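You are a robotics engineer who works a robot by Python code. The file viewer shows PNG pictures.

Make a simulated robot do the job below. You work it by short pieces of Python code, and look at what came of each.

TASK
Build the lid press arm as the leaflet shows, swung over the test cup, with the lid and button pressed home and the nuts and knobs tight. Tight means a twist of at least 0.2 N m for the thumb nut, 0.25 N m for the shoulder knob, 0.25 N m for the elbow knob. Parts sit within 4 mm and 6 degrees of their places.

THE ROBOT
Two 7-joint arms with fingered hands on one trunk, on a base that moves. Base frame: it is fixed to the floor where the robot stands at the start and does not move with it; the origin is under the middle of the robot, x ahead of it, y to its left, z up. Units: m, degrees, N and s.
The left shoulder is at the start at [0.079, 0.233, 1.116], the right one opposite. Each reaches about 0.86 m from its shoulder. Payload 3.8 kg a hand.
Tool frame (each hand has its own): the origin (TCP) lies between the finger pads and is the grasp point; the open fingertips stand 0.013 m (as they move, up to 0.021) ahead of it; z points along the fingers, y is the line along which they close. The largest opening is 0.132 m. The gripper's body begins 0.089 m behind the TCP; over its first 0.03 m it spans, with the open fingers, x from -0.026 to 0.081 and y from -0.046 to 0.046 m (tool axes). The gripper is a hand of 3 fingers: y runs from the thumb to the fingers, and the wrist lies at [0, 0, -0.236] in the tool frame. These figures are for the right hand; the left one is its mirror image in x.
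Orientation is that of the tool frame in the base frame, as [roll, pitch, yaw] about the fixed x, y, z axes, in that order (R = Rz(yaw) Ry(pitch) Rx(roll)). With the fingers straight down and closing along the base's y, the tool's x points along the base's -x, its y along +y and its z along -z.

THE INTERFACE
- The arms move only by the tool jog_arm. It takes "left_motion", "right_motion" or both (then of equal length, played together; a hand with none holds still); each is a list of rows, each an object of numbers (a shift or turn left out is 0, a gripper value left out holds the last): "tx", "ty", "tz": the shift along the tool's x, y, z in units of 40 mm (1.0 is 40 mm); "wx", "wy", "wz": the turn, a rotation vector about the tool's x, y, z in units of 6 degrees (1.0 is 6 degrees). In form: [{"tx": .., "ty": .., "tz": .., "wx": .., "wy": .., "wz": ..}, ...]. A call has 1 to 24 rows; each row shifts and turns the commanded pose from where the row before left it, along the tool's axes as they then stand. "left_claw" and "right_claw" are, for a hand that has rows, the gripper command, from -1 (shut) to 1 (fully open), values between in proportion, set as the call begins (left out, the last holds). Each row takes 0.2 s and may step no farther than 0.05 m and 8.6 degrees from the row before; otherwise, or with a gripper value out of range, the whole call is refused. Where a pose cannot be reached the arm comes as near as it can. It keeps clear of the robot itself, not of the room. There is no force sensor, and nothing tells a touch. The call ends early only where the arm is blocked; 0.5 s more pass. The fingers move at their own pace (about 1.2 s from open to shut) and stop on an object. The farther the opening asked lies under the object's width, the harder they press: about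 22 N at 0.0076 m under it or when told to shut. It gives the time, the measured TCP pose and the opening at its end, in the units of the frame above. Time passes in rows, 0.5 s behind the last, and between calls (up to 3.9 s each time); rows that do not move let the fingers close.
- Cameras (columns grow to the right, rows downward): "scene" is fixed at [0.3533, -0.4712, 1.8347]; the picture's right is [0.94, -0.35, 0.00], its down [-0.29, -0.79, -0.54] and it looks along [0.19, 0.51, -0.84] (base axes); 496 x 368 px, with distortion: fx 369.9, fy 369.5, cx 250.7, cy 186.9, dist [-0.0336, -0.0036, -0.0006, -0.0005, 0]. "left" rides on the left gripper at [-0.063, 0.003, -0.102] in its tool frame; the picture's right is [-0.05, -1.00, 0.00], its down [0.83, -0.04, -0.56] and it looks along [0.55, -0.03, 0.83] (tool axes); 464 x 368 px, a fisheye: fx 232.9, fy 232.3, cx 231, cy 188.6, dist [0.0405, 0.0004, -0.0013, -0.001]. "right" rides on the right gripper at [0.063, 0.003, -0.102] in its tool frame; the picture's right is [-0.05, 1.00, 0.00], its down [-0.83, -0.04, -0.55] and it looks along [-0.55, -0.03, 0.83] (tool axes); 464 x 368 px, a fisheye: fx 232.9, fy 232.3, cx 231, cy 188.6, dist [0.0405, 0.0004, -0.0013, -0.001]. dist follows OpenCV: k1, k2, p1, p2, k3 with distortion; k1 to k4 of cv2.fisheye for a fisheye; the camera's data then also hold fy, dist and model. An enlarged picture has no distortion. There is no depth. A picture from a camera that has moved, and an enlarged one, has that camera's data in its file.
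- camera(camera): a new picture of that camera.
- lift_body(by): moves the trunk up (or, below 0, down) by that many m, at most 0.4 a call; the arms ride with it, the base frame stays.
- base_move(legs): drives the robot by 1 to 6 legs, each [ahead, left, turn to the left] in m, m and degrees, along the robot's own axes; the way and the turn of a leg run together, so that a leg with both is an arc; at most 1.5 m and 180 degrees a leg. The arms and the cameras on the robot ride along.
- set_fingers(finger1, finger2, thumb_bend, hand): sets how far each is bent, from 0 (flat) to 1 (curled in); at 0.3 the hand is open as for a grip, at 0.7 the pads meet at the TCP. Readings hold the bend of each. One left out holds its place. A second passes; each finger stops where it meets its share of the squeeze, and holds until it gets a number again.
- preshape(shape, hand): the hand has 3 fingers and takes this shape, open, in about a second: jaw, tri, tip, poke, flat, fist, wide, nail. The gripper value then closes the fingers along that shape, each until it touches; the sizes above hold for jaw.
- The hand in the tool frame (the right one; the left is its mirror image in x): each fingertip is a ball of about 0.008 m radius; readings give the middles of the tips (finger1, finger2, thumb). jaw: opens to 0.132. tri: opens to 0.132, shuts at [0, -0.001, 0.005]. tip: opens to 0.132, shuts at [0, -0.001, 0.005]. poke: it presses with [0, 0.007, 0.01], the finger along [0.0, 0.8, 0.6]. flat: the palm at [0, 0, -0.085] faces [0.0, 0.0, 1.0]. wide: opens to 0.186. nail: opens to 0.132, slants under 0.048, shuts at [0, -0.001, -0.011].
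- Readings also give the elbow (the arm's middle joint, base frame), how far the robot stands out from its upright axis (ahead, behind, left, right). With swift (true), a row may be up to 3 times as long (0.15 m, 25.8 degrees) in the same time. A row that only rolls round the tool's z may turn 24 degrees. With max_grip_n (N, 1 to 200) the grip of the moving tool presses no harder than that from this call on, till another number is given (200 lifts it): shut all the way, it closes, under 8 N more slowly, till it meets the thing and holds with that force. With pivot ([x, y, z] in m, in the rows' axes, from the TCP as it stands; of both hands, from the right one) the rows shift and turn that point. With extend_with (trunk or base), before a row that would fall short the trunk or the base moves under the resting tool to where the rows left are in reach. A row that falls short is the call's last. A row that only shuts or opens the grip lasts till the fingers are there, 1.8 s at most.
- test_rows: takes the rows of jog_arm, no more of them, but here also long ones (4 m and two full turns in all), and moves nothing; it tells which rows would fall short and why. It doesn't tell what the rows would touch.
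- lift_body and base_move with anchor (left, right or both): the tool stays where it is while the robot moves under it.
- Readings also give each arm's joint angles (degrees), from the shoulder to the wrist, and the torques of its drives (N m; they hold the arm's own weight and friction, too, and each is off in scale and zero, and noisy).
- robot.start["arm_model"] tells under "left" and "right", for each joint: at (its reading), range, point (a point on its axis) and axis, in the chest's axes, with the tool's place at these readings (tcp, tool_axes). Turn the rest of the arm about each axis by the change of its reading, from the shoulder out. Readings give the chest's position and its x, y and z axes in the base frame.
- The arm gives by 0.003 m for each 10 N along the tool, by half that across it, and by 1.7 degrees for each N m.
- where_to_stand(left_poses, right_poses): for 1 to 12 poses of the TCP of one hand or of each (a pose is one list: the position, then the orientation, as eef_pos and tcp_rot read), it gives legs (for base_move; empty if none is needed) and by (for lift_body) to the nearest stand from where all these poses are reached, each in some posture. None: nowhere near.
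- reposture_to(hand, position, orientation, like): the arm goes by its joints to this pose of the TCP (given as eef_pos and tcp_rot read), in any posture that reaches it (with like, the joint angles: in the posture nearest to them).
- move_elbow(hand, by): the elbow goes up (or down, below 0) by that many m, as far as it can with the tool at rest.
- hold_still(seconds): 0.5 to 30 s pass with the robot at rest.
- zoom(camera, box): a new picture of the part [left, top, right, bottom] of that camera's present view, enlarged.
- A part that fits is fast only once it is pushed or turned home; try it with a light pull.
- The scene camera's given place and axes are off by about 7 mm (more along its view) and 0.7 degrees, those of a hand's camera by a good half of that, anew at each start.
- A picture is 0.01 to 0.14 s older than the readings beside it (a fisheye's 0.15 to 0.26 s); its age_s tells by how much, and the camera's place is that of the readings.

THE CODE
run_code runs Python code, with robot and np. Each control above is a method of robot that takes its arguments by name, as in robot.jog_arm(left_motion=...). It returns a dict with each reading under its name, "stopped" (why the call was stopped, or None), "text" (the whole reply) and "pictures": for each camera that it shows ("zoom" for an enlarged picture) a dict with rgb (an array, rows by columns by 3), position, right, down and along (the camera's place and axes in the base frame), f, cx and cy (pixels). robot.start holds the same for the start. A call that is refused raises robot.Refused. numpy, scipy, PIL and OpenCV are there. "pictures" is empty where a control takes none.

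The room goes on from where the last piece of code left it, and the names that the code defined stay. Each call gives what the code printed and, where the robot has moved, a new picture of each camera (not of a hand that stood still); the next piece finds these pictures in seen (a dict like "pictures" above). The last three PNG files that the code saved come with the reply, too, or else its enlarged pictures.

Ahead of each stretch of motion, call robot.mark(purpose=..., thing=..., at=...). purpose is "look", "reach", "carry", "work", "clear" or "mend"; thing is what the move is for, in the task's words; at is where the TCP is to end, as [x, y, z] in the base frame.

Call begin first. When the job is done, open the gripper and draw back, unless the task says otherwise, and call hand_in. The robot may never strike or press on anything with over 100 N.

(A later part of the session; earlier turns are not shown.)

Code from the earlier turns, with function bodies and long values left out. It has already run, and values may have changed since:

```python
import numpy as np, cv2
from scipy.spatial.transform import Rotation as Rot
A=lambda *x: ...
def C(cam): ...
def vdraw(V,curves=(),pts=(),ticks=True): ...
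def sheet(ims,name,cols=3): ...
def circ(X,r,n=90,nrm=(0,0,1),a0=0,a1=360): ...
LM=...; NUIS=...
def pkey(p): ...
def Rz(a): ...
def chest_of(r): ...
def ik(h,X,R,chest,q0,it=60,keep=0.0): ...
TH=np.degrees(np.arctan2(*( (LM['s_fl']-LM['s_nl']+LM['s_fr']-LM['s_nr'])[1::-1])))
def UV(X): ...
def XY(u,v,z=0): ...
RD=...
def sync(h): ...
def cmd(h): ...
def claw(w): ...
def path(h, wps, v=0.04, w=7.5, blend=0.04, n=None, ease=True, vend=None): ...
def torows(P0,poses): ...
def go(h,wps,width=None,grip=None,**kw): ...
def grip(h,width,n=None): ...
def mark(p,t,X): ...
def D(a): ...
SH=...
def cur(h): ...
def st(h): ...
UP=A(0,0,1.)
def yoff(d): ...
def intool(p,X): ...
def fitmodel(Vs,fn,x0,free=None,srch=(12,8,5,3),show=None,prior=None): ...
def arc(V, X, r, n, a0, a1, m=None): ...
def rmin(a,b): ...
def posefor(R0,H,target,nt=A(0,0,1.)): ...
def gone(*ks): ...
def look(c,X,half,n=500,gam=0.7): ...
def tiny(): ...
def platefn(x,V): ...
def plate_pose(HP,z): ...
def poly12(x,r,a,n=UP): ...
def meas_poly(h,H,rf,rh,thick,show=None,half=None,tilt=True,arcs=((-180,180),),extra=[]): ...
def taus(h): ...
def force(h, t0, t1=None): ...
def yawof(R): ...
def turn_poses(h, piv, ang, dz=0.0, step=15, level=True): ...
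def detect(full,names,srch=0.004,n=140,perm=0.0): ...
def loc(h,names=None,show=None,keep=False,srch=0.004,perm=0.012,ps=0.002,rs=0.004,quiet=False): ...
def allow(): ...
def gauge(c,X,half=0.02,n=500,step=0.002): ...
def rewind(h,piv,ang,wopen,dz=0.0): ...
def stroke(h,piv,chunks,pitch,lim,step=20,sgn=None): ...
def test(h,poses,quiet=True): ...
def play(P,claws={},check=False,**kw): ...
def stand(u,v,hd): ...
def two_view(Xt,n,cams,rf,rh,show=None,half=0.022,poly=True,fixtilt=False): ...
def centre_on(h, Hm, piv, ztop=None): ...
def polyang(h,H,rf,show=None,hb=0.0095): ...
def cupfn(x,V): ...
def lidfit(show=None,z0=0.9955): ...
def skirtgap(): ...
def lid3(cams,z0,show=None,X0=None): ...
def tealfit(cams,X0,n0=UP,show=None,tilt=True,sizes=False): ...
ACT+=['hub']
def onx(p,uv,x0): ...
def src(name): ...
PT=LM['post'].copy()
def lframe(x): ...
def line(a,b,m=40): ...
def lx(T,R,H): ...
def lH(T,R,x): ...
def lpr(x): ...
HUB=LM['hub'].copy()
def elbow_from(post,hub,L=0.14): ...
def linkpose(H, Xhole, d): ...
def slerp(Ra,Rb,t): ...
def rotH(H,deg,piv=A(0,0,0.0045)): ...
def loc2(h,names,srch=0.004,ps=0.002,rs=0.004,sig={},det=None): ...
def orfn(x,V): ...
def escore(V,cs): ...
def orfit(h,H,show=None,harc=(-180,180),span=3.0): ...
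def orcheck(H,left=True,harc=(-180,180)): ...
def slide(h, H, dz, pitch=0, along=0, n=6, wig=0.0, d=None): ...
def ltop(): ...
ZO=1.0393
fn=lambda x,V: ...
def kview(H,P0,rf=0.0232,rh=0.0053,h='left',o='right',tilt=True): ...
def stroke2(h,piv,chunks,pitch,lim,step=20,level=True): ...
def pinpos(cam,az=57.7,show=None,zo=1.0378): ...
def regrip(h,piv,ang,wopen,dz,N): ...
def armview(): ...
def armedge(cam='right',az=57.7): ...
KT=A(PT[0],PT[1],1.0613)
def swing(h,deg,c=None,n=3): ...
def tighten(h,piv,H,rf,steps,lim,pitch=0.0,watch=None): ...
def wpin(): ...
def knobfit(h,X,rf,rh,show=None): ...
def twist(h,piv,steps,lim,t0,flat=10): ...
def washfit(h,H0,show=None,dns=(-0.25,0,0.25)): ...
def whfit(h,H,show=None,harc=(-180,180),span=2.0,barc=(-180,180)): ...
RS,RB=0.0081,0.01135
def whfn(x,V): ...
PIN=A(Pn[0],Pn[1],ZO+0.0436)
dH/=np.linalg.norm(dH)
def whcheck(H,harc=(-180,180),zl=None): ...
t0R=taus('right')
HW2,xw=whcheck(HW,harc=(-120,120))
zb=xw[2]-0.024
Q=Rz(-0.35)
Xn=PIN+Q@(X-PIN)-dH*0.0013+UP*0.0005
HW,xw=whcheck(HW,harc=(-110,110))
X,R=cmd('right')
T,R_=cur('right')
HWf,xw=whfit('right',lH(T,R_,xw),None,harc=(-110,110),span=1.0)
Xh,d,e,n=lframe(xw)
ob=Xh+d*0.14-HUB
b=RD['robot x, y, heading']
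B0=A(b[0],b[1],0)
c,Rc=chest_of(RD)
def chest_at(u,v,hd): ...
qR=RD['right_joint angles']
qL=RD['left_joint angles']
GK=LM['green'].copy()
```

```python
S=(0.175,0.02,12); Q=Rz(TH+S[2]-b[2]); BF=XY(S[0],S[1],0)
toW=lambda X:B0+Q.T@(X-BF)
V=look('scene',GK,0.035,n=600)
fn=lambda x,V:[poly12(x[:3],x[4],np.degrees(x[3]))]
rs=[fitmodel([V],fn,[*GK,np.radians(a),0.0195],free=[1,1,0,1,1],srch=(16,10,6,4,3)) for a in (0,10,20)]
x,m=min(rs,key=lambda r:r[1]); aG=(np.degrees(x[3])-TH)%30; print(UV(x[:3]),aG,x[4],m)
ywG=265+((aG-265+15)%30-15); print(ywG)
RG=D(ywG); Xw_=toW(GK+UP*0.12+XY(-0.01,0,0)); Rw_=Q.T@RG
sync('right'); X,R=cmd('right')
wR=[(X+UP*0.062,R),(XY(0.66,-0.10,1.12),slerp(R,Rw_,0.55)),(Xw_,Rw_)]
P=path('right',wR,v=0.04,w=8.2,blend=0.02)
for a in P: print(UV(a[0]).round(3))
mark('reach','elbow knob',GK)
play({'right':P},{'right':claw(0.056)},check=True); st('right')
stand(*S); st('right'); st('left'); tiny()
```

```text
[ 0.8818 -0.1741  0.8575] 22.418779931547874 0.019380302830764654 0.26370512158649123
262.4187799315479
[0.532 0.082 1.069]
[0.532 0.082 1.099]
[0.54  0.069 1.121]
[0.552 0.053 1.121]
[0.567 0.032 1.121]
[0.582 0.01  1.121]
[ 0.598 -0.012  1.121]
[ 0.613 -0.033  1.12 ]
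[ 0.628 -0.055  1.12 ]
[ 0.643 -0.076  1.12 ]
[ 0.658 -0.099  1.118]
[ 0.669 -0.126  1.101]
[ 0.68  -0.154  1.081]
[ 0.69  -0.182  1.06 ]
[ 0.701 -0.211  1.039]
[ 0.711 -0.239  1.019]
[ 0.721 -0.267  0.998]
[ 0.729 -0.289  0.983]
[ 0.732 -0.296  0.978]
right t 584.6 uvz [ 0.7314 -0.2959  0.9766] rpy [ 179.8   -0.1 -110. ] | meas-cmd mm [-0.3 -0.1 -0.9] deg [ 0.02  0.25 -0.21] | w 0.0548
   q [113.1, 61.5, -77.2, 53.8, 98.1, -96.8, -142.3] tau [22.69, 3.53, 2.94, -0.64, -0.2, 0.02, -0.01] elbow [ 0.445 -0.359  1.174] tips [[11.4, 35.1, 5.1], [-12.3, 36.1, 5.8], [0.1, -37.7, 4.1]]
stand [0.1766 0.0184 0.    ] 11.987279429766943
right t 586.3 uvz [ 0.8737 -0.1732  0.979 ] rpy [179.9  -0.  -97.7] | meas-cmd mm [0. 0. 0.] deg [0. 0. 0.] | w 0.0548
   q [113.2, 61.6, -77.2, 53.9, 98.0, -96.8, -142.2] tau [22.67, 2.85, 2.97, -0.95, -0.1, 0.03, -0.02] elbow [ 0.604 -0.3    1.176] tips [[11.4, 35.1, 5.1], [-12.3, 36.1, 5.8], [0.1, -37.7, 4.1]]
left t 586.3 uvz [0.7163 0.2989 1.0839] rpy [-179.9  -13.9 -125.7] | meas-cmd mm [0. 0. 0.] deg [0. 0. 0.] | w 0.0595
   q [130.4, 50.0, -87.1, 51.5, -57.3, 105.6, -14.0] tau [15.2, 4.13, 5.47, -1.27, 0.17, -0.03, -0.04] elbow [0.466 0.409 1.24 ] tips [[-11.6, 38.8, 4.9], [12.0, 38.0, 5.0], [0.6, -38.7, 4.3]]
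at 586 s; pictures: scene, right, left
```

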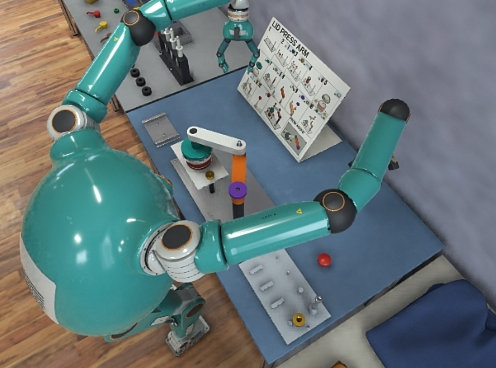

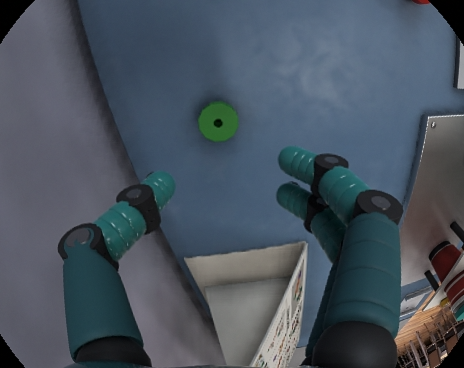

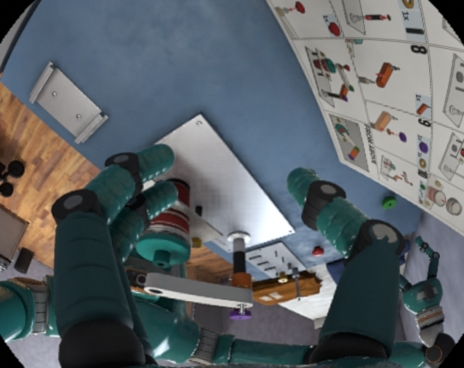

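```python
loc('right',keep=False); sh=[]
Hm,ang=knobfit('right',GK,0.0194,0.0043,sh)
X,R=cmd('right'); Xk=X+R@Hm
GG=Xk-RG@A(0,yoff(0.0388),0); GG[2]=0.8553
go('right',[(GG+UP*0.07,RG),(GG+UP*0.026,RG)],v=0.03); st('right')
Hm,ang=knobfit('right',GK,0.0194,0.0043,sh); sheet(sh,'a.png')
```

```text
loc right corr [-0.  -2.5 -2.9] [0.33 0.12 0.03] sd [0.4 0.4 0.5] s_fr:0.3 green:0.2 stL:0.2 
   knob top [ 0.8822 -0.1737  0.8571] angle to hand 0.2, to table 22.5, med 0.30 [ -1.8  -9.  119.3]
right t 587.9 uvz [ 0.8816 -0.1736  0.8805] rpy [179.9   0.1 -97.8] | meas-cmd mm [-2.1 -0.9 -0.8] deg [ 0.06  0.05 -0.17] | w 0.0548
   q [103.3, 58.8, -76.2, 53.5, 95.2, -87.7, -142.6] tau [22.07, 4.0, 3.03, -0.96, -0.07, 0.08, 0.0] elbow [ 0.611 -0.297  1.126] tips [[11.4, 35.1, 5.1], [-12.3, 36.1, 5.8], [0.1, -37.7, 4.1]]
   knob top [ 0.8813 -0.173   0.8592] angle to hand -0.1, to table 22.1, med 0.47 [-0.5  0.3 21.3]
at 588 s; pictures: scene, right, a.png
```

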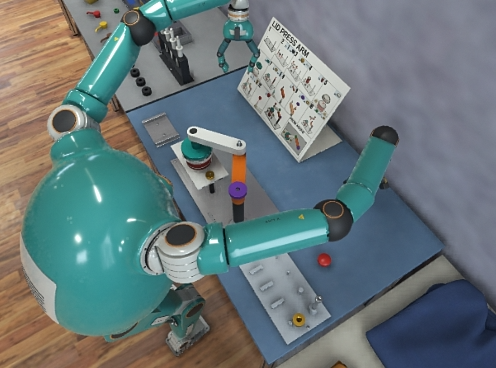

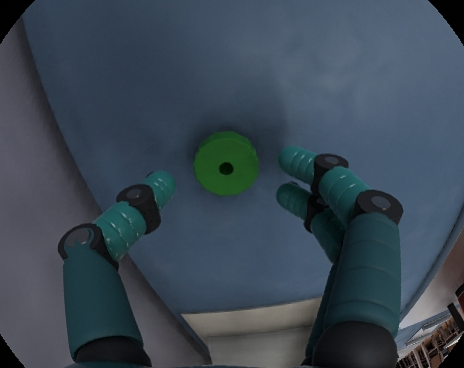

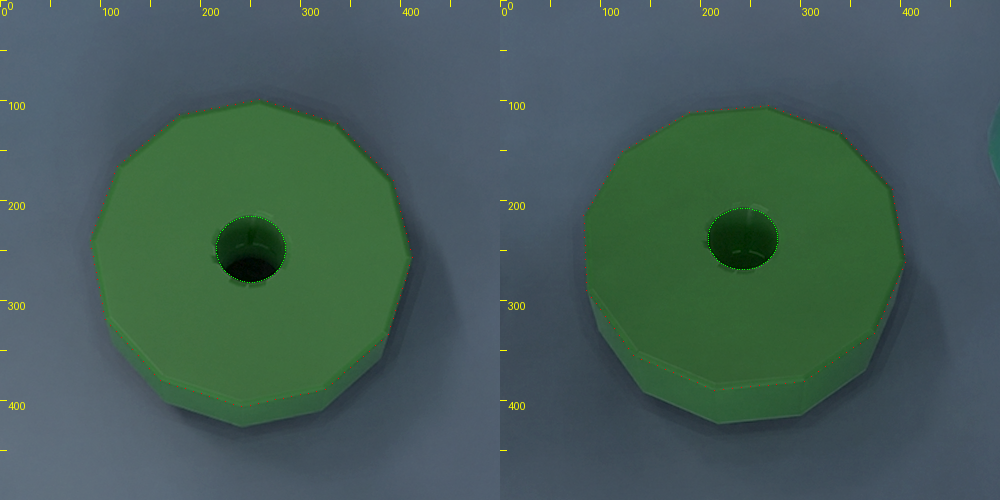

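```python
Xc,Rc=centre_on('right',Hm,A(0,0.001),-0.0007)
mark('reach','elbow knob',Xc)
go('right',[(Xc,Rc)],v=0.01); 
Hm,ang=knobfit('right',GK+UP*0.001,0.0194,0.0043)
play({'right':[cmd('right')]},{'right':-1},max_grip_n=9); st('right')
gone('green'); X,R=cmd('right')
mark('carry','elbow knob',PIN+UP*0.025)
go('right',[(X+UP*0.03,R)],v=0.012); sh=[]
HG,XK,nK,V=meas_poly('right',(A(0,0.001,-0.001),A(0,0,-1.)),0.0194,0.0043,0.018,show=sh,tilt=True,half=0.034)
sheet(sh,'a.png')
```

```text
knob top [ 0.8817 -0.1731  0.8565] angle to hand 0.2, to table 22.3, med 0.52 [0.6 1.9 0. ]
right t 590.7 uvz [ 0.8837 -0.173   0.8568] rpy [179.8   0.1 -97.9] | meas-cmd mm [-0.6 -0.7 -2.5] deg [ 0.08  0.14 -0.32] | w 0.0311
   q [102.6, 58.0, -78.7, 52.7, 96.4, -84.8, -143.0] tau [23.05, 4.26, 2.63, -0.99, -0.04, -0.02, -0.01] elbow [ 0.611 -0.292  1.119] tips [[12.4, 24.6, 5.5], [-12.5, 24.0, 6.7], [-0.4, -25.4, 4.3]]
top [ 0.881  -0.1736  0.8899] tilt [-0.81 -0.09] med 0.26 ang 2.9
  in tool [ 0.5  2.1 -1.4] [ 0.003  0.016 -1.   ]
at 592 s; pictures: scene, right, a.png
```

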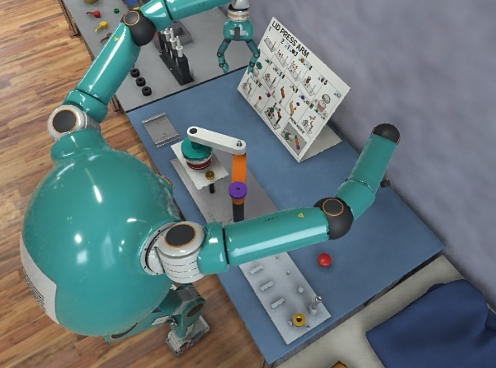

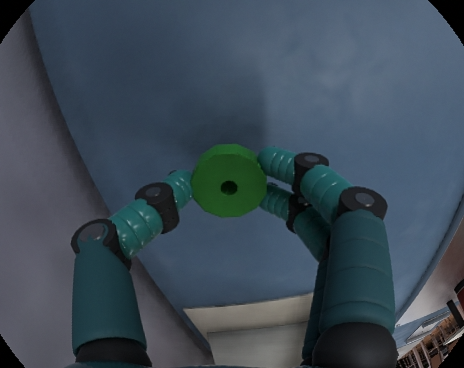

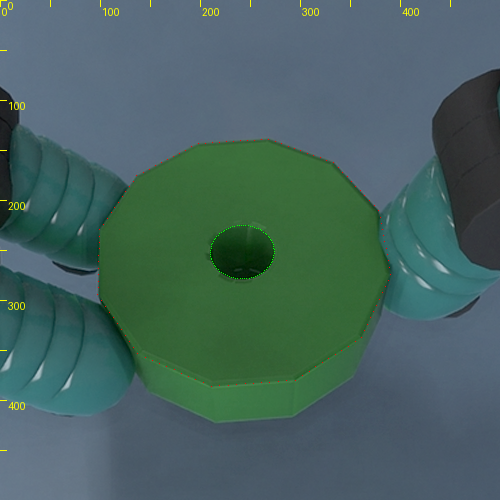

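```python
sync('right'); XR,RR=cmd('right'); loc('left',keep=False); sync('left'); XL,RL=cmd('left')
Xt,Rt=posefor(D(350),HG,PIN+UP*0.028)
ZW=1.0673
azH=np.degrees(np.arctan2(*UV(dH)[1::-1]))
RhL=D(azH+180.3)@Rot.from_euler('y',-25,degrees=True).as_matrix()
if RhL[:,2]@dH>0: RhL=D(azH+180.3)@Rot.from_euler('y',25,degrees=True).as_matrix()
GhL=A(PIN[0],PIN[1],ZW-0.013)+dH*0.117-RhL@A(0,0,0.0045)+np.cross(UP,dH)*0.0008
wR=[(XR+UP*0.12+XY(-0.03,0,0),slerp(RR,Rt,0.12)),(XY(0.70,-0.08,1.135),slerp(RR,Rt,0.55)),(Xt+UP*0.025,Rt),(Xt,Rt)]
wL=[(XY(0.60,0.25,1.12),slerp(RL,RhL,0.5)),(GhL+UP*0.055+dH*0.03,RhL),(GhL+UP*0.028+dH*0.008,RhL)]
PR=path('right',wR,v=0.036,blend=0.045); n=len(PR); PL=path('left',wL,n=n,blend=0.04)
for a,c in zip(PR,PL): print(UV(a[0]).round(3),UV(c[0]).round(3),'%.3f'%np.linalg.norm(a[0]-c[0]))
r=robot.test_rows(right_motion=torows(cmd('right'),PR+[(Xt-UP*0.02,Rt)]),left_motion=torows(cmd('left'),PL+[(GhL,RhL)])); print(r['text'][:500]); tiny()
```

```text
loc left corr [ 0.9 -1.2 -1.3] [-0.04 -0.02 -0.06] sd [0.4 0.2 0.4] s_fl:0.0 s_nr:0.1 s_fr:0.0 t1:0.1 bush:0.1 hub:0.1 
[ 0.881 -0.173  0.897] [0.713 0.297 1.084] 0.534
[ 0.875 -0.173  0.922] [0.701 0.292 1.088] 0.524
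[ 0.866 -0.173  0.956] [0.685 0.285 1.093] 0.512
[ 0.856 -0.172  0.989] [0.669 0.279 1.098] 0.500
[ 0.839 -0.164  1.017] [0.653 0.272 1.103] 0.482
[ 0.819 -0.152  1.037] [0.637 0.265 1.108] 0.461
[ 0.794 -0.138  1.057] [0.619 0.258 1.113] 0.436
[ 0.77  -0.123  1.077] [0.603 0.249 1.116] 0.409
[ 0.746 -0.108  1.097] [0.587 0.238 1.118] 0.382
[ 0.721 -0.093  1.117] [0.571 0.227 1.118] 0.353
[ 0.695 -0.074  1.13 ] [0.554 0.214 1.118] 0.321
[ 0.669 -0.052  1.135] [0.538 0.201 1.117] 0.286
[ 0.644 -0.03   1.135] [0.521 0.188 1.116] 0.252
[ 0.62  -0.009  1.135] [0.504 0.175 1.115] 0.218
[0.596 0.013 1.135] [0.491 0.164 1.114] 0.186
[0.576 0.031 1.134] [0.483 0.152 1.107] 0.155
[0.568 0.038 1.118] [0.489 0.141 1.092] 0.132
[0.568 0.038 1.109] [0.492 0.137 1.086] 0.127
every row is in reach
left fingertips at the last pose, as now bent (base frame): [[0.43, 0.2, 1.05], [0.446, 0.186, 1.06], [0.489, 0.25, 1.056]]
right fingertips at the last pose, as now bent (base frame): [[0.563, 0.119, 1.083], [0.539, 0.119, 1.083], [0.55, 0.167, 1.083]]
at 592 s; pictures: scene
```

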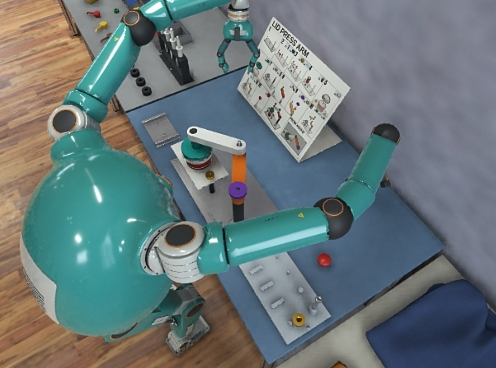

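```python
mark('carry','elbow knob',Xt)
play({'right':PR,'left':PL}); st('right'); st('left')
loc('right',keep=False); loc('left',keep=False); sh=[]
HG2,XK,nK,V=meas_poly('right',HG,0.0194,0.0043,0.018,show=sh,tilt=True,half=0.034)
print((UV(XK-PIN)*1000).round(1))
V=look('left',PIN+UP*0.004,0.035,n=600); sh.append(vdraw(V,[circ(PIN,0.003),circ(XK,0.0198),circ(A(PIN[0],PIN[1],ZW),0.0081)]))
V=look('right',PIN-UP*0.025,0.04,n=600); sh.append(vdraw(V,[circ(PIN,0.003),circ(A(PIN[0],PIN[1],ZW),0.018),circ(A(PIN[0],PIN[1],ZO-0.024),0.018)]))
sheet(sh,'a.png')
```

```text
right t 596.2 uvz [0.5653 0.0375 1.107 ] rpy [179.   -0.4 -10. ] | meas-cmd mm [-2.4 -0.5 -2.4] deg [-0.13 -0.18  0.01] | w 0.0312
   q [131.8, 55.2, -65.1, 107.4, 120.0, -103.9, -160.4] tau [17.77, 2.08, 3.54, -3.19, -0.09, 0.0, -0.04] elbow [ 0.591 -0.246  1.261] tips [[12.4, 24.6, 5.5], [-12.7, 23.4, 5.8], [-0.7, -23.3, 4.2]]
left t 596.2 uvz [0.4923 0.1397 1.0867] rpy [-179.9  -25.   -53.5] | meas-cmd mm [0.6 2.3 0.3] deg [ 0.02 -0.11 -0.18] | w 0.0595
   q [148.1, 77.2, -84.2, 135.3, -59.8, 62.8, 114.5] tau [7.53, 0.01, 4.97, -2.5, -0.21, -0.39, -0.01] elbow [0.334 0.501 1.305] tips [[-11.6, 38.8, 4.9], [12.0, 38.0, 5.0], [0.6, -38.7, 4.3]]
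loc right corr [ 0.9 -0.2  0.5] [-0.1   0.   -0.05] sd [0.6 0.4 0.2] s_fl:0.1 s_fr:0.1 t1:0.0 bush:0.1 stL:0.1 
loc left corr [-0.3 -0.8  0.6] [-0.01  0.04  0.06] sd [0.6 0.8 0.5] s_fl:0.0 s_nr:0.1 s_fr:0.1 
top [0.5659 0.0354 1.1088] tilt [-0.44  0.34] med 0.27 ang 0.7
  in tool [ 0.1  1.8 -1.3] [-0.002  0.015 -1.   ]
[-1.8 -0.5 25.9]
at 596 s; pictures: scene, right, left, a.png
```

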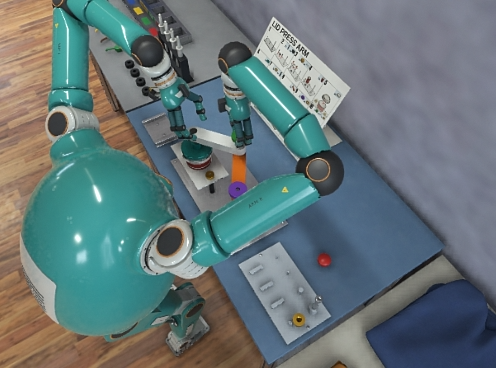

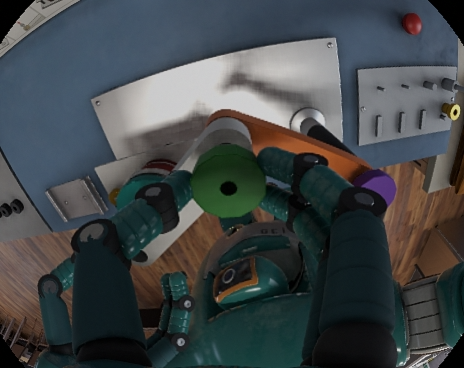

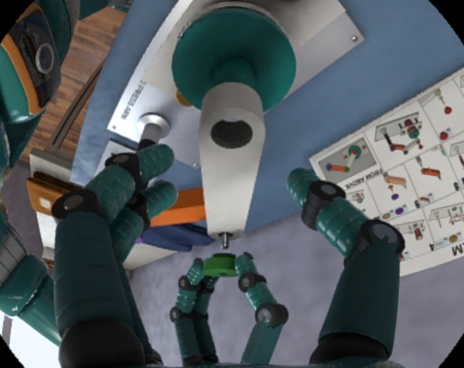

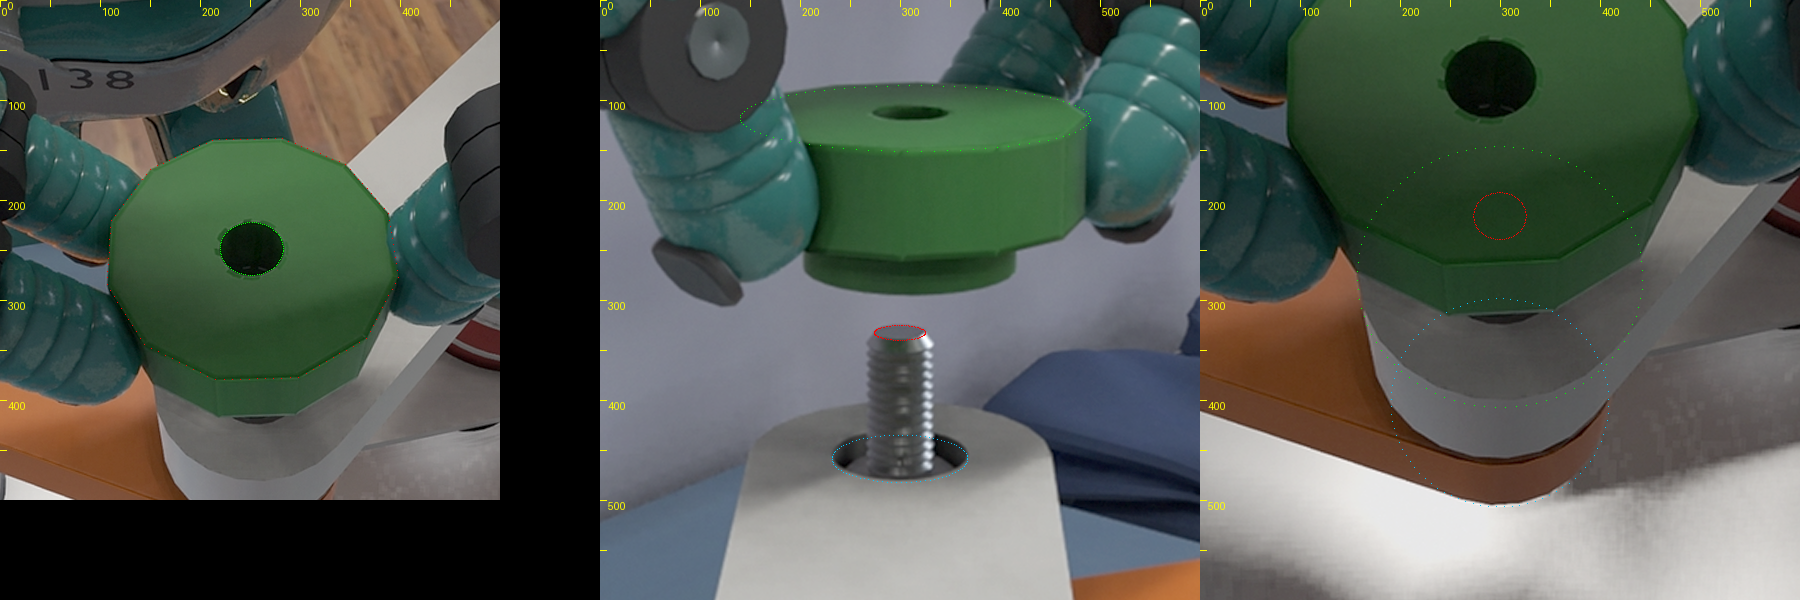

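```python
HG=HG2; X,R=cmd('right'); t0R=taus('right')
Rn=rmin(nK,UP)@R; Xn=X+R@HG[0]+XY(0.001,0.0006,-0.0048)-Rn@HG[0]
go('right',[(Xn,Rn)],n=3)
def gview(H):
    loc('right',keep=False,quiet=True); loc('left',keep=False,quiet=True); sh=[]
    H2,XK,nK,V=meas_poly('right',H,0.0194,0.0043,0.018,tilt=True,half=0.034)
    # where the white arm's end stands in the same picture
    V=look('right',PIN-UP*0.025,0.04,n=600)
    fn=lambda x,V:[arc(V,x[:3],0.0179,UP,-70,70),arc(V,x[:3]-UP*0.024,0.0179,UP,-60,60)]
    x,m=fitmodel([V],fn,[PIN[0],PIN[1],ZW],free=[1,1,0],srch=(14,8,5,3),show=sh)
    print('knob - arm end',(UV(XK-x)*1000).round(1),'end-pin',(UV(x-PIN)*1000).round(1),'med %.2f'%m)
    sh.append(gauge('left',A(PIN[0],PIN[1],1.083),half=0.025,n=600,step=0.002))
    sheet(sh,'a.png'); return H2,XK,nK,x
HG2,XK,nK,xe=gview(HG)
```

```text
top [0.5672 0.0352 1.105 ] tilt [ 0.12 -0.05] med 0.26 ang 1.2
  in tool [ 0.1  1.8 -1.3] [-0.001  0.016 -1.   ]
knob - arm end [-0.3 -0.3 37.7] end-pin [ -0.3  -0.3 -15.6] med 0.41
at 597 s; pictures: scene, right, a.png
```

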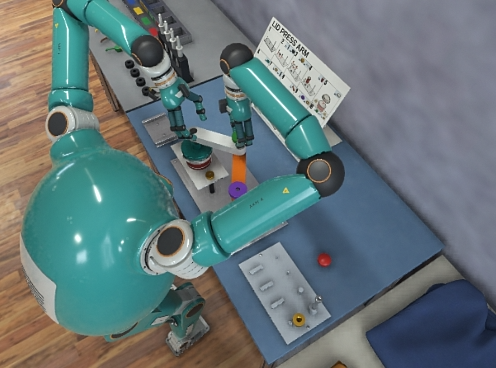

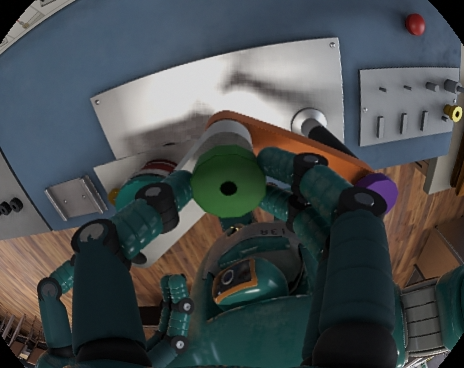

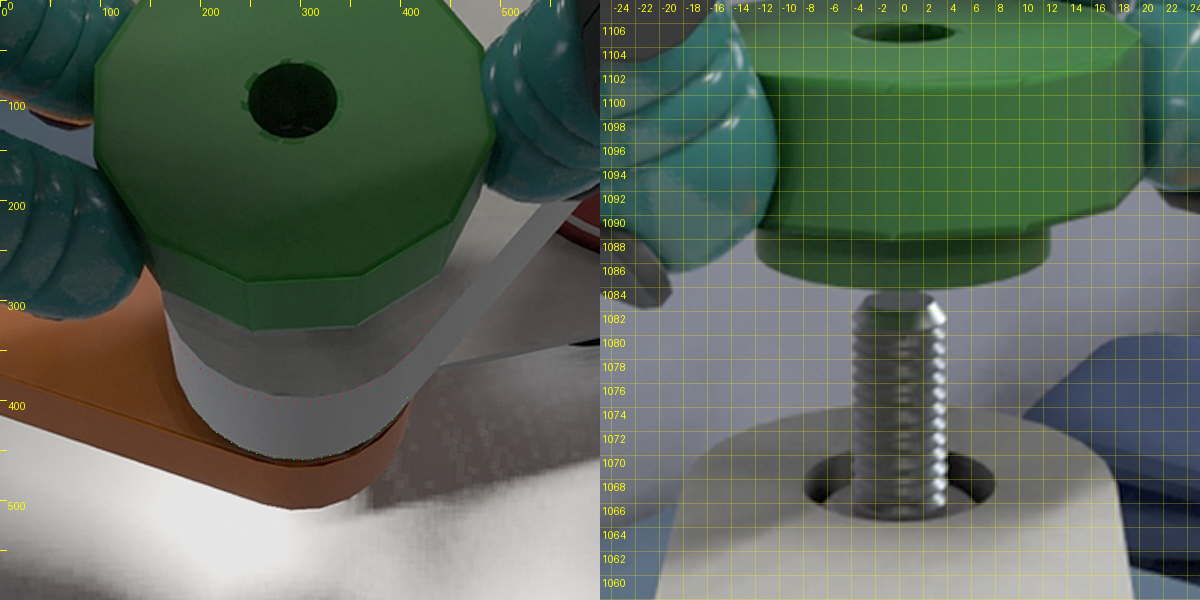

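```python
X,R=cmd('right'); t0R=taus('right'); z0=RD['right_eef_pos'][2]
mark('carry','elbow knob',X-UP*0.015)
play({'right':[(X+XY(0.0003,0.0003,-0.001*k),R) for k in (1,3.5,6,8.5)]}); F=force('right',t0R); print(round((RD['right_eef_pos'][2]-z0)*1000,1),F)
for k in range(4):
    if F[0][2]>2.5: break
    X,R=cmd('right'); play({'right':[(X-UP*0.0012,R),(X-UP*0.0024,R)]}); F=force('right',t0R)
    print(k,'dz',round((RD['right_eef_pos'][2]-z0)*1000,1),F)
HG2,XK,nK,xe=gview(HG)
```

```text
-6.6 (array([-0.4, -0.6,  0.9]), 0.03)
0 dz -11.4 (array([ 0.1, -0.4,  0.2]), 0.06)
1 dz -12.3 (array([-2. ,  0.6, -0.7]), -0.01)
2 dz -13.5 (array([-3.1, -1.2,  2.7]), -0.01)
top [0.5671 0.0358 1.0898] tilt [0.06 0.04] med 0.29 ang 1.3
  in tool [-0.1  2.1 -1.5] [-0.     0.015 -1.   ]
knob - arm end [-0.3  0.2 22.5] end-pin [ -0.4  -0.3 -15.6] med 0.53
at 600 s; pictures: scene, right, a.png
```

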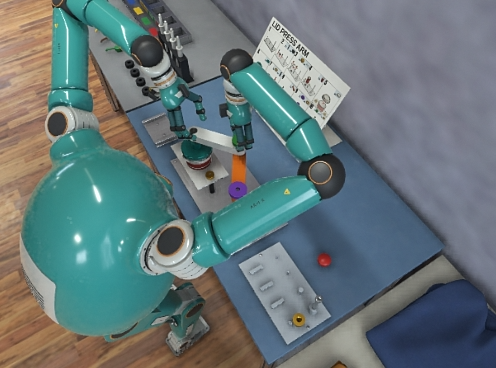

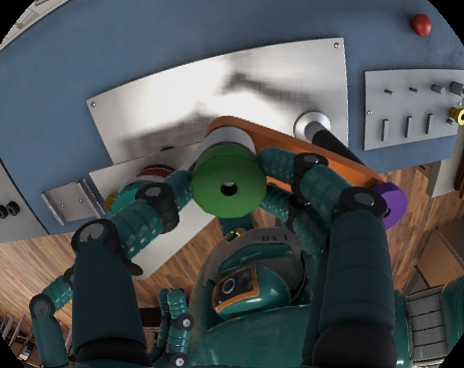

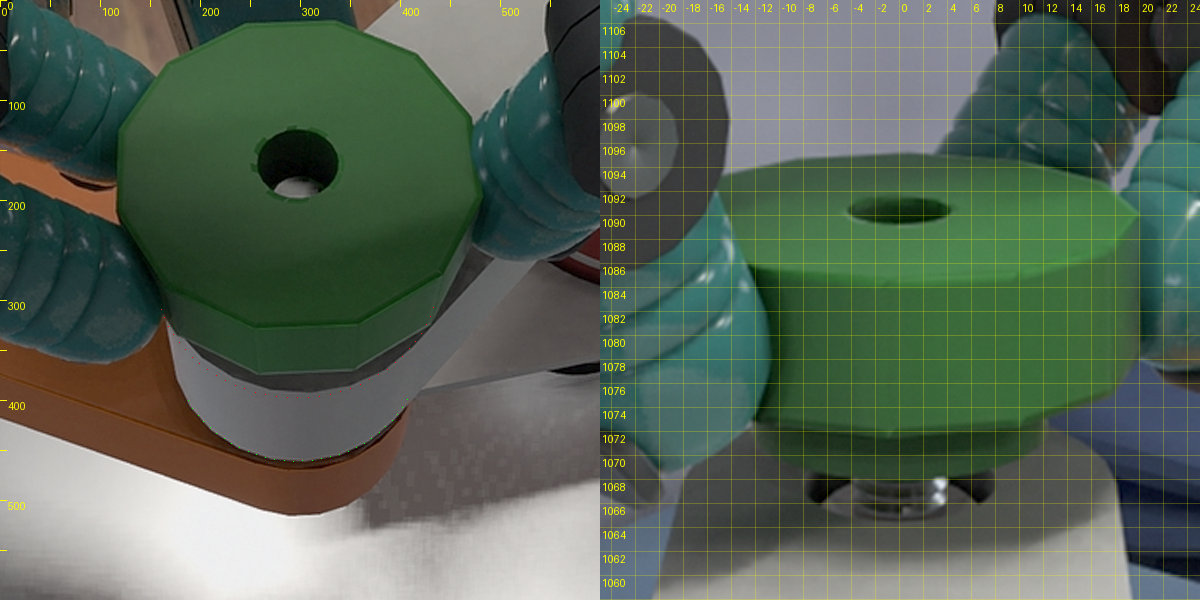

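```python
pivR=A(0.0,0.0019,0.005)
mark('work','elbow knob',cmd('right')[0])
P=turn_poses('right',pivR,330,dz=-0.001,step=20,level=False); ok=test('right',P); print(ok)
if ok:
    play({'right':P}); st('right'); print(force('right',t0R))
    loc('left',keep=False,quiet=True); sh=[gauge('left',A(PIN[0],PIN[1],1.083),half=0.025,n=600,step=0.002)]
    loc('right',keep=False); Hm,ang=knobfit('right',A(PIN[0],PIN[1],1.089),0.0194,0.0043,sh); sheet(sh,'a.png')
```

```text
True
right t 603.8 uvz [0.5662 0.0369 1.0872] rpy [179.2   0.1  20.1] | meas-cmd mm [-1.7 -1.9 -0.8] deg [-0.06 -0.26  0.08] | w 0.0315
   q [156.6, 58.2, -101.0, 109.9, 131.4, -82.2, 156.5] tau [13.43, -0.17, 2.26, -4.83, -0.31, 0.91, -0.03] elbow [ 0.525 -0.255  1.349] tips [[12.4, 24.6, 5.5], [-12.2, 24.3, 6.5], [-0.7, -23.3, 4.2]]
(array([-2.4, -4.1,  6.1]), 0.06)
loc right corr [ 0.9  0.9 -1.1] [-0.18  0.14 -0.08] sd [0.6 0.4 0.2] s_fl:0.2 s_fr:0.0 t1:0.4 bush:0.3 stL:0.2 
   knob top [0.5672 0.0355 1.0889] angle to hand 1.0, to table 21.0, med 0.37 [-0.3  2.1 -2.6]
at 604 s; pictures: scene, right, a.png
```

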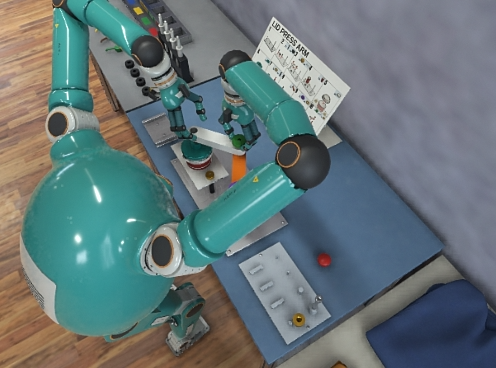

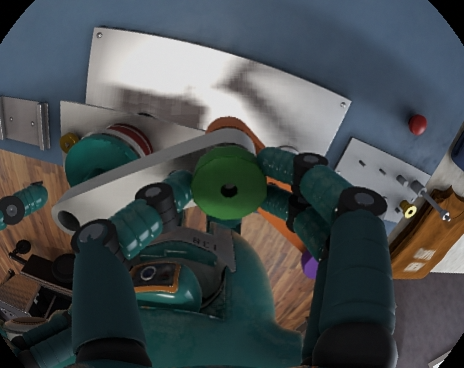

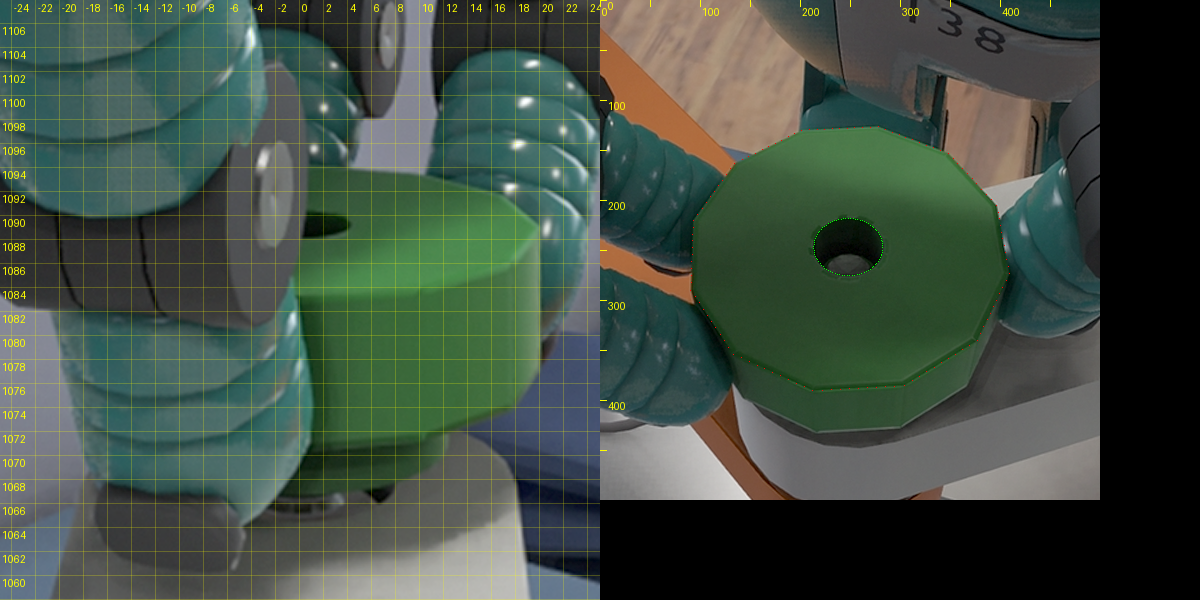

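```python
def gstat():
    loc('left',keep=False,quiet=True); g=gauge('left',A(PIN[0],PIN[1],1.08),half=0.025,n=500,step=0.002); return g
sh=[]
for k in range(2):
    rewind('right',pivR,330,0.052,0.0016 if k==0 else 0.0009)
    Hm,ang=knobfit('right',A(PIN[0],PIN[1],1.089-0.0011*k),0.0194,0.0043)
    if np.abs(Hm[:2]-A(0,0.0016)).max()>0.0009 or abs(Hm[2]+0.0005)>0.0013:
        play({'right':[centre_on('right',Hm,A(0,0.0016),-0.0005)]})
    t0R=taus('right')
    play({'right':[cmd('right')]},{'right':-1},max_grip_n=8)
    print(stroke2('right',pivR,[330],0.00115,0.2))
    sh.append(gstat())
loc('right',keep=False); Hm,ang=knobfit('right',A(PIN[0],PIN[1],1.087),0.0194,0.0043,sh); sheet(sh,'a.png')
```

```text
knob top [0.5667 0.036  1.0894] angle to hand 1.8, to table 22.1, med 0.47 [-0.4  2.3 -2.1]
  turned 330 j7 157.3 tau7 0.01 w 0.0315 (array([-0.4, -0.5,  2.2]), 0.11)
(330, False)
   knob top [0.5658 0.0357 1.0903] angle to hand 3.7, to table 24.2, med 0.29 [-0.7  1.7 -2.6]
  turned 330 j7 157.3 tau7 0.05 w 0.032 (array([-0.6,  0.9,  0.9]), 0.11)
(330, False)
loc right corr [-2.3 -5.7  0.4] [-0.11  0.12 -0.38] sd [0.3 0.6 0.2] t1:0.1 post:0.1 stL:0.0 
   knob top [0.5692 0.0349 1.0872] angle to hand -6.4, to table 13.5, med 0.80 [ 7.  -1.1  1.6]
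at 625 s; pictures: scene, a.png
```

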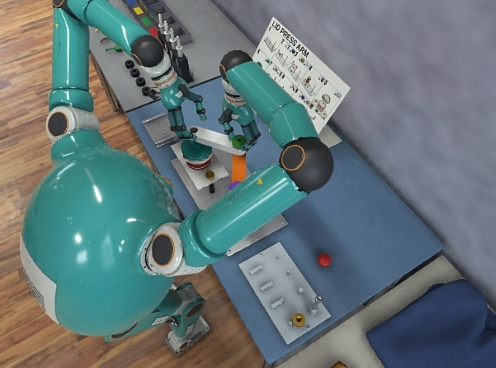

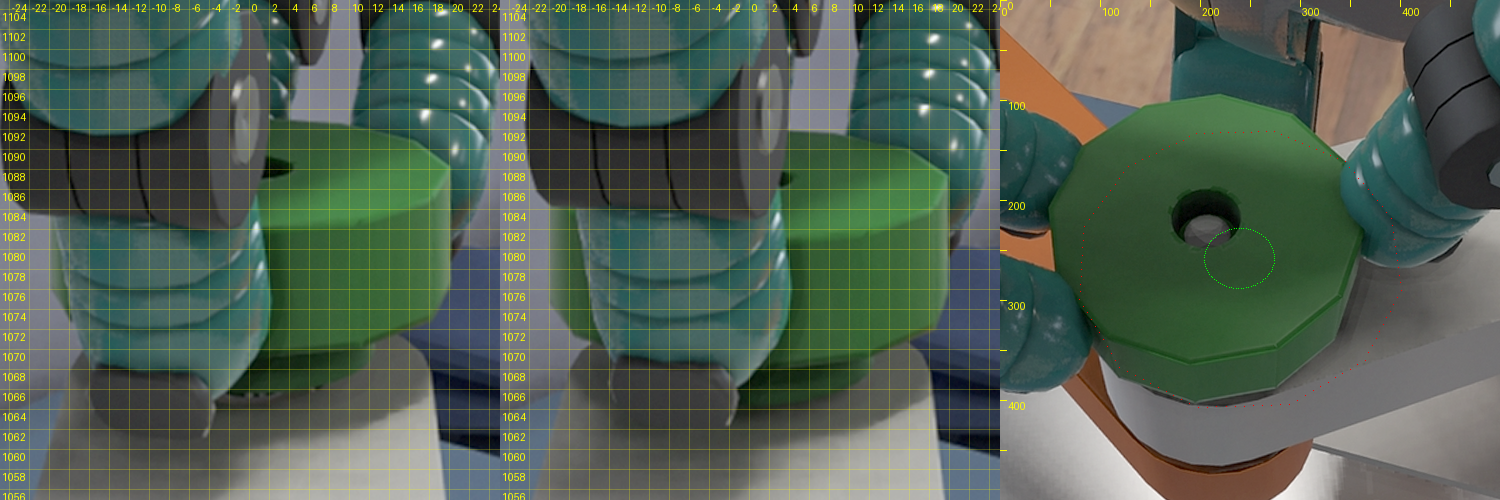

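```python
gone('post'); LM['pk']=KT.copy(); SH['pk']=(0.0053,0); ACT.append('pk') if 'pk' not in ACT else None
NUIS.pop(pkey(C('right')),None); loc('right',keep=False); sh=[]
def elbow_now(z=1.087,show=None):
    Hm,ang=knobfit('right',A(PIN[0],PIN[1],z),0.0194,0.0043,show); T,R=cur('right'); K=T+R@Hm
    print('   elbow az %.2f radius %.1f to hub %.1f'%(np.degrees(np.arctan2(*UV(K-PT)[1::-1])),np.linalg.norm((K-PT)[:2])*1000,np.linalg.norm((K-HUB)[:2])*1000)); return Hm,ang,K
def bigend(show=None,z=1.065):
    loc('left',keep=False,quiet=True); B=A(HUB[0],HUB[1],z); V=look('left',B-UP*0.01,0.035,n=500)
    fn=lambda x,V:[arc(V,x[:3],RB,UP,-180,180),arc(V,x[:3]-UP*0.024,0.0179,UP,-60,60)]
    rs=[fitmodel([V],fn,[*(B+UP*dz)],srch=(22,14,8,5,3)) for dz in (-0.003,0,0.003)]
    x,m=max(rs,key=lambda r:escore(V,fn(r[0],V)))
    if show is not None: show.append(vdraw(V,fn(x,V)+[arc(V,HUB,0.014,UP,-90,90)]))
    ob=x-HUB; print('   big hole z %.4f along %.2f across %.2f med %.2f'%(x[2],ob@dH*1000,ob@np.cross(UP,dH)*1000,m),'in left tool',intool(C('left'),x).round(1)); return x
Hm,ang,K=elbow_now(show=sh); loc('left',keep=False); B=bigend(sh); sheet(sh,'a.png')
```

```text
loc right corr [-4.8 -3.5  4.2] [0.11 0.08 0.39] sd [0.6 0.5 0.5] t1:0.1 bush:0.1 pk:0.1 
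   knob top [0.5649 0.0341 1.0844] angle to hand -10.0, to table 10.7, med 0.90 [4.1 0.7 8.2]
   elbow az 58.71 radius 137.0 to hub 138.9
loc left corr [-1.8  0.9  0.3] [-0.01  0.02  0.  ] sd [0.6 0.8 0.5] s_fl:0.0 s_nr:0.0 s_fr:0.0 
   big hole z 1.0632 along 0.75 across -1.82 med 0.45 in left tool [-20.7  -1.7  16.4]
at 625 s; pictures: a.png
```

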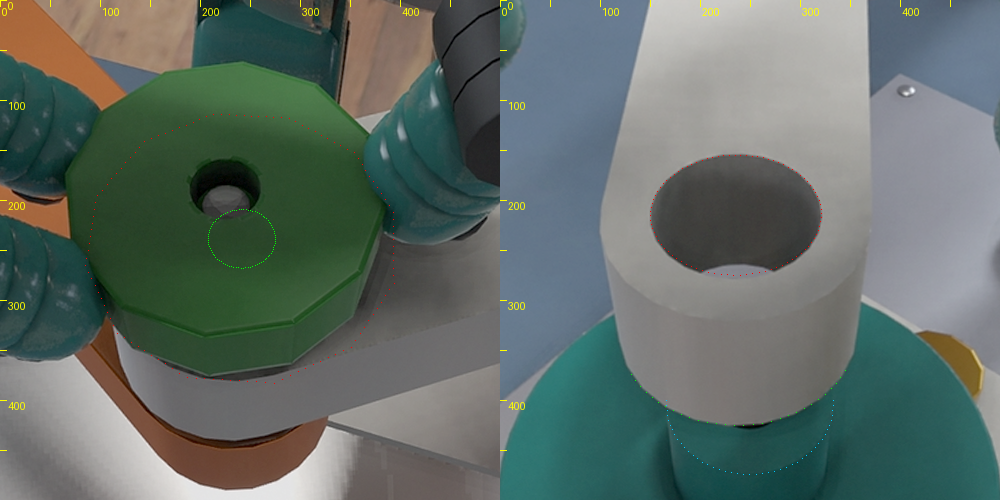

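```python
NUIS.pop(pkey(C('right')),None); print(UV(cur('right')[0]),UV(cmd('right')[0]),UV(RD['right_eef_pos']))
loc('right',keep=False,show='b.png')
NUIS.pop(pkey(C('right')),None)
sh=[]; Hm,ang,K=elbow_now(show=sh); sh.append(C('right')['rgb']); sheet(sh,'a.png')
```

```text
[0.5656 0.037  1.0883] [0.5667 0.0381 1.0921] [0.5658 0.0373 1.0888]
loc right corr [-3.4 -4.2  0.5] [-0.11  0.32  0.3 ] sd [0.6 0.5 0.5] t1:0.4 bush:0.2 pk:0.2 
   knob top [0.5676 0.0352 1.0877] angle to hand 2.1, to table 22.4, med 0.38 [1.2 2.4 0.6]
   elbow az 58.01 radius 139.4 to hub 139.5
at 625 s; pictures: b.png, a.png
```

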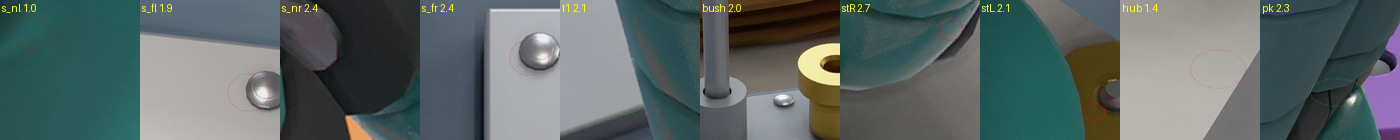

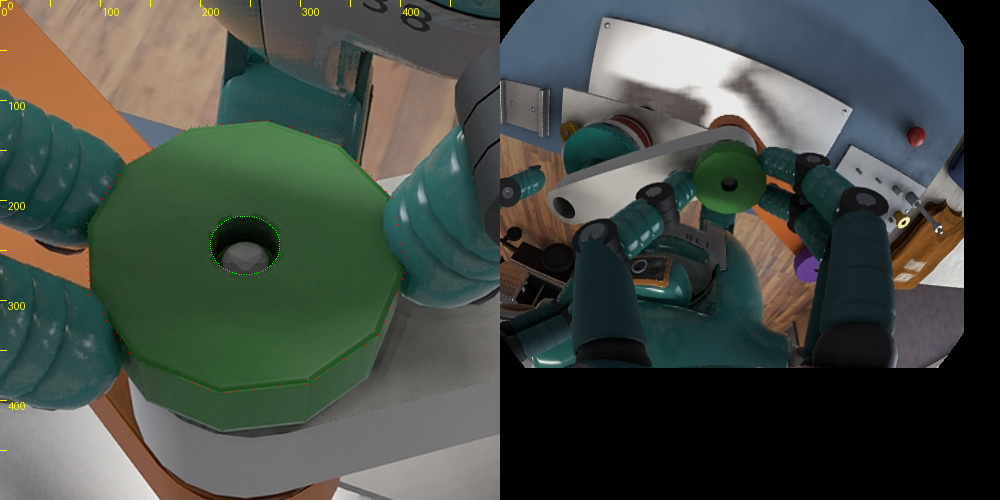

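```python
gone('pk','hub','t1')
loc('left',keep=False); sync('left')
eH=np.cross(UP,dH)
GhL=A(PIN[0],PIN[1],1.0545)+dH*0.117-RhL@A(0,0,0.0045)+eH*0.0002
mark('work','elbow knob',cmd('right')[0])
play({'right':turn_poses('right',pivR,0,dz=0.0)},{'right':claw(0.052)})
PR=turn_poses('right',pivR,-330,step=23.5); n=len(PR)
PL=path('left',[(GhL,RhL)],n=7); PL+=[PL[-1]]*(n-7)
play({'right':PR,'left':PL},{'left':claw(0.046)}); st('left'); st('right')
sh=[]; B=bigend(sh)
loc('right',keep=False); Hm,ang,K=elbow_now(show=sh); sheet(sh,'a.png')
```

```text
loc left corr [-1.8  0.8  0.3] [-0.    0.03  0.  ] sd [0.6 0.8 0.5] s_fl:0.0 s_nr:0.0 s_fr:0.0 
left t 629.9 uvz [0.4965 0.1294 1.0597] rpy [180. -25. -53.] | meas-cmd mm [-0.5 -2.   1.2] deg [-0.02  0.    0.25] | w 0.0458
   q [146.3, 75.0, -86.4, 137.4, -65.1, 59.4, 118.2] tau [8.12, 0.16, 5.17, -2.6, -0.2, -0.31, -0.06] elbow [0.346 0.494 1.297] tips [[-11.3, 30.6, 4.7], [11.8, 31.1, 5.7], [0.2, -32.4, 3.3]]
right t 629.9 uvz [0.5669 0.0383 1.089 ] rpy [-179.9   -0.1   -9.6] | meas-cmd mm [-0.8  0.1 -3.1] deg [ 0.06 -0.06  0.36] | w 0.0507
   q [125.9, 54.4, -59.4, 109.7, 116.7, -105.3, -158.5] tau [18.38, 1.31, 3.2, -3.05, -0.01, -0.08, 0.0] elbow [ 0.6   -0.246  1.234] tips [[11.9, 33.8, 4.9], [-12.2, 32.4, 5.5], [-0.2, -35.2, 4.2]]
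   big hole z 1.0634 along 0.89 across -1.41 med 0.42 in left tool [-16.2  -2.7 -14. ]
loc FAILED right [('s_nl', np.float64(2.0), np.True_), ('s_fl', np.float64(4.7), np.True_), ('s_nr', np.float64(2.1), np.True_), ('s_fr', np.float64(5.7), np.True_), ('stR', np.float64(3.2), np.True_), ('stL', np.float64(2.6), np.True_)]
   knob top [0.5669 0.0368 1.0886] angle to hand 4.4, to table 24.8, med 0.47 [0.2 1.4 0.4]
   elbow az 58.60 radius 140.4 to hub 137.8
at 630 s; pictures: scene, right, left, a.png
```

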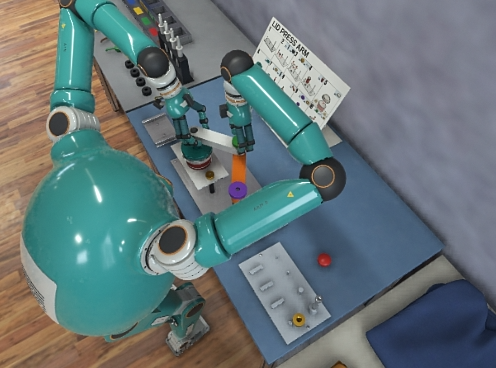

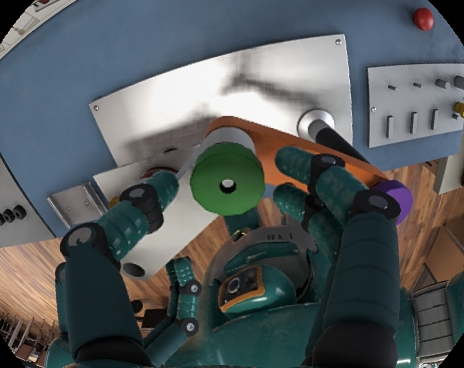

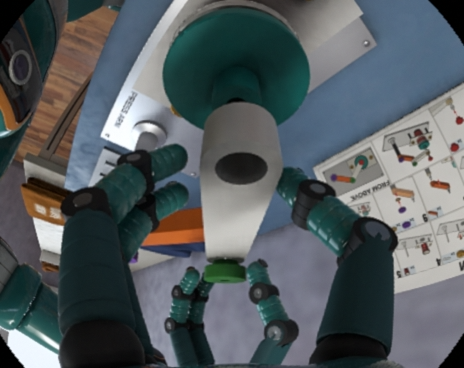

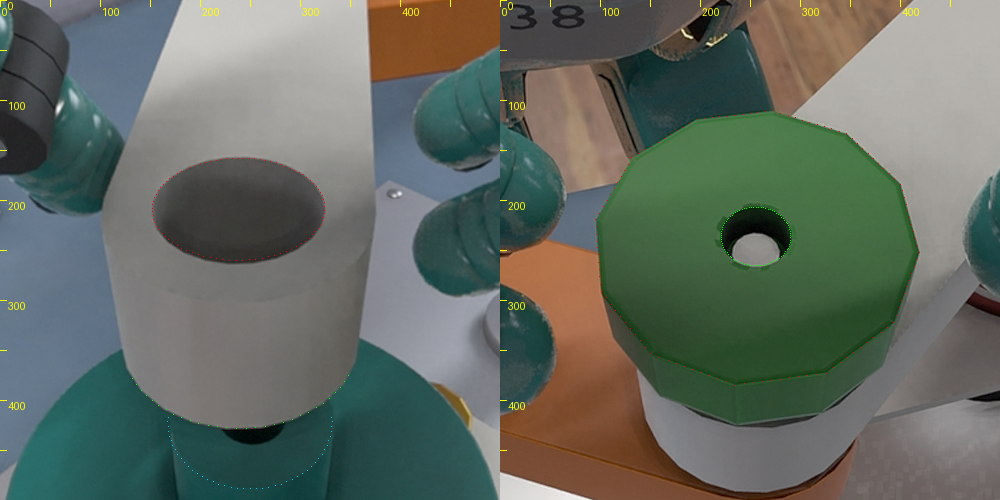

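```python
t0L=taus('left')
XR,RR=cmd('right')
play({'left':[cmd('left')],'right':[(XR-UP*0.0007,RR)]},{'left':claw(0.0345)}); print(RD['left_width'],force('left',t0L))
t0R=taus('right')
play({'right':[cmd('right')]},{'right':-1},max_grip_n=12)
print(stroke2('right',pivR,[270,60],0.00115,0.15)); print(RD['left_width'],force('left',t0L))
sh=[gstat()]; B=bigend(sh); Hm,ang=knobfit('right',A(PIN[0],PIN[1],1.086),0.0194,0.0043,sh); sheet(sh,'a.png')
```

```text
0.0346 (array([ 0.7, -0.5, -0.6]), 0.0)
  turned 270 j7 99.5 tau7 -0.08 w 0.0325 (array([ 0.2, -0. ,  1.2]), -0.04)
  turned 330 j7 157.9 tau7 -0.01 w 0.0313 (array([-0.5,  1.9,  1.4]), 0.03)
(330, False)
0.0337 (array([-0.3,  1. ,  1.8]), -0.14)
loc left corr [ 0.3  1.8 -1.3] [ 0.06 -0.01 -0.07] sd [0.7 0.8 0.5] s_fl:0.0 s_nr:0.0 FEW
loc left corr [ 0.1  1.8 -1.3] [ 0.06 -0.   -0.02] sd [0.7 0.8 0.5] s_fl:0.0 s_nr:0.0 FEW
   big hole z 1.0651 along 1.32 across 1.38 med 0.50 in left tool [-16.2   0.4 -14.9]
   knob top [0.5655 0.0357 1.0845] angle to hand 0.7, to table 21.0, med 0.61 [0.2 2.  0.5]
at 637 s; pictures: scene, right, left, a.png
```

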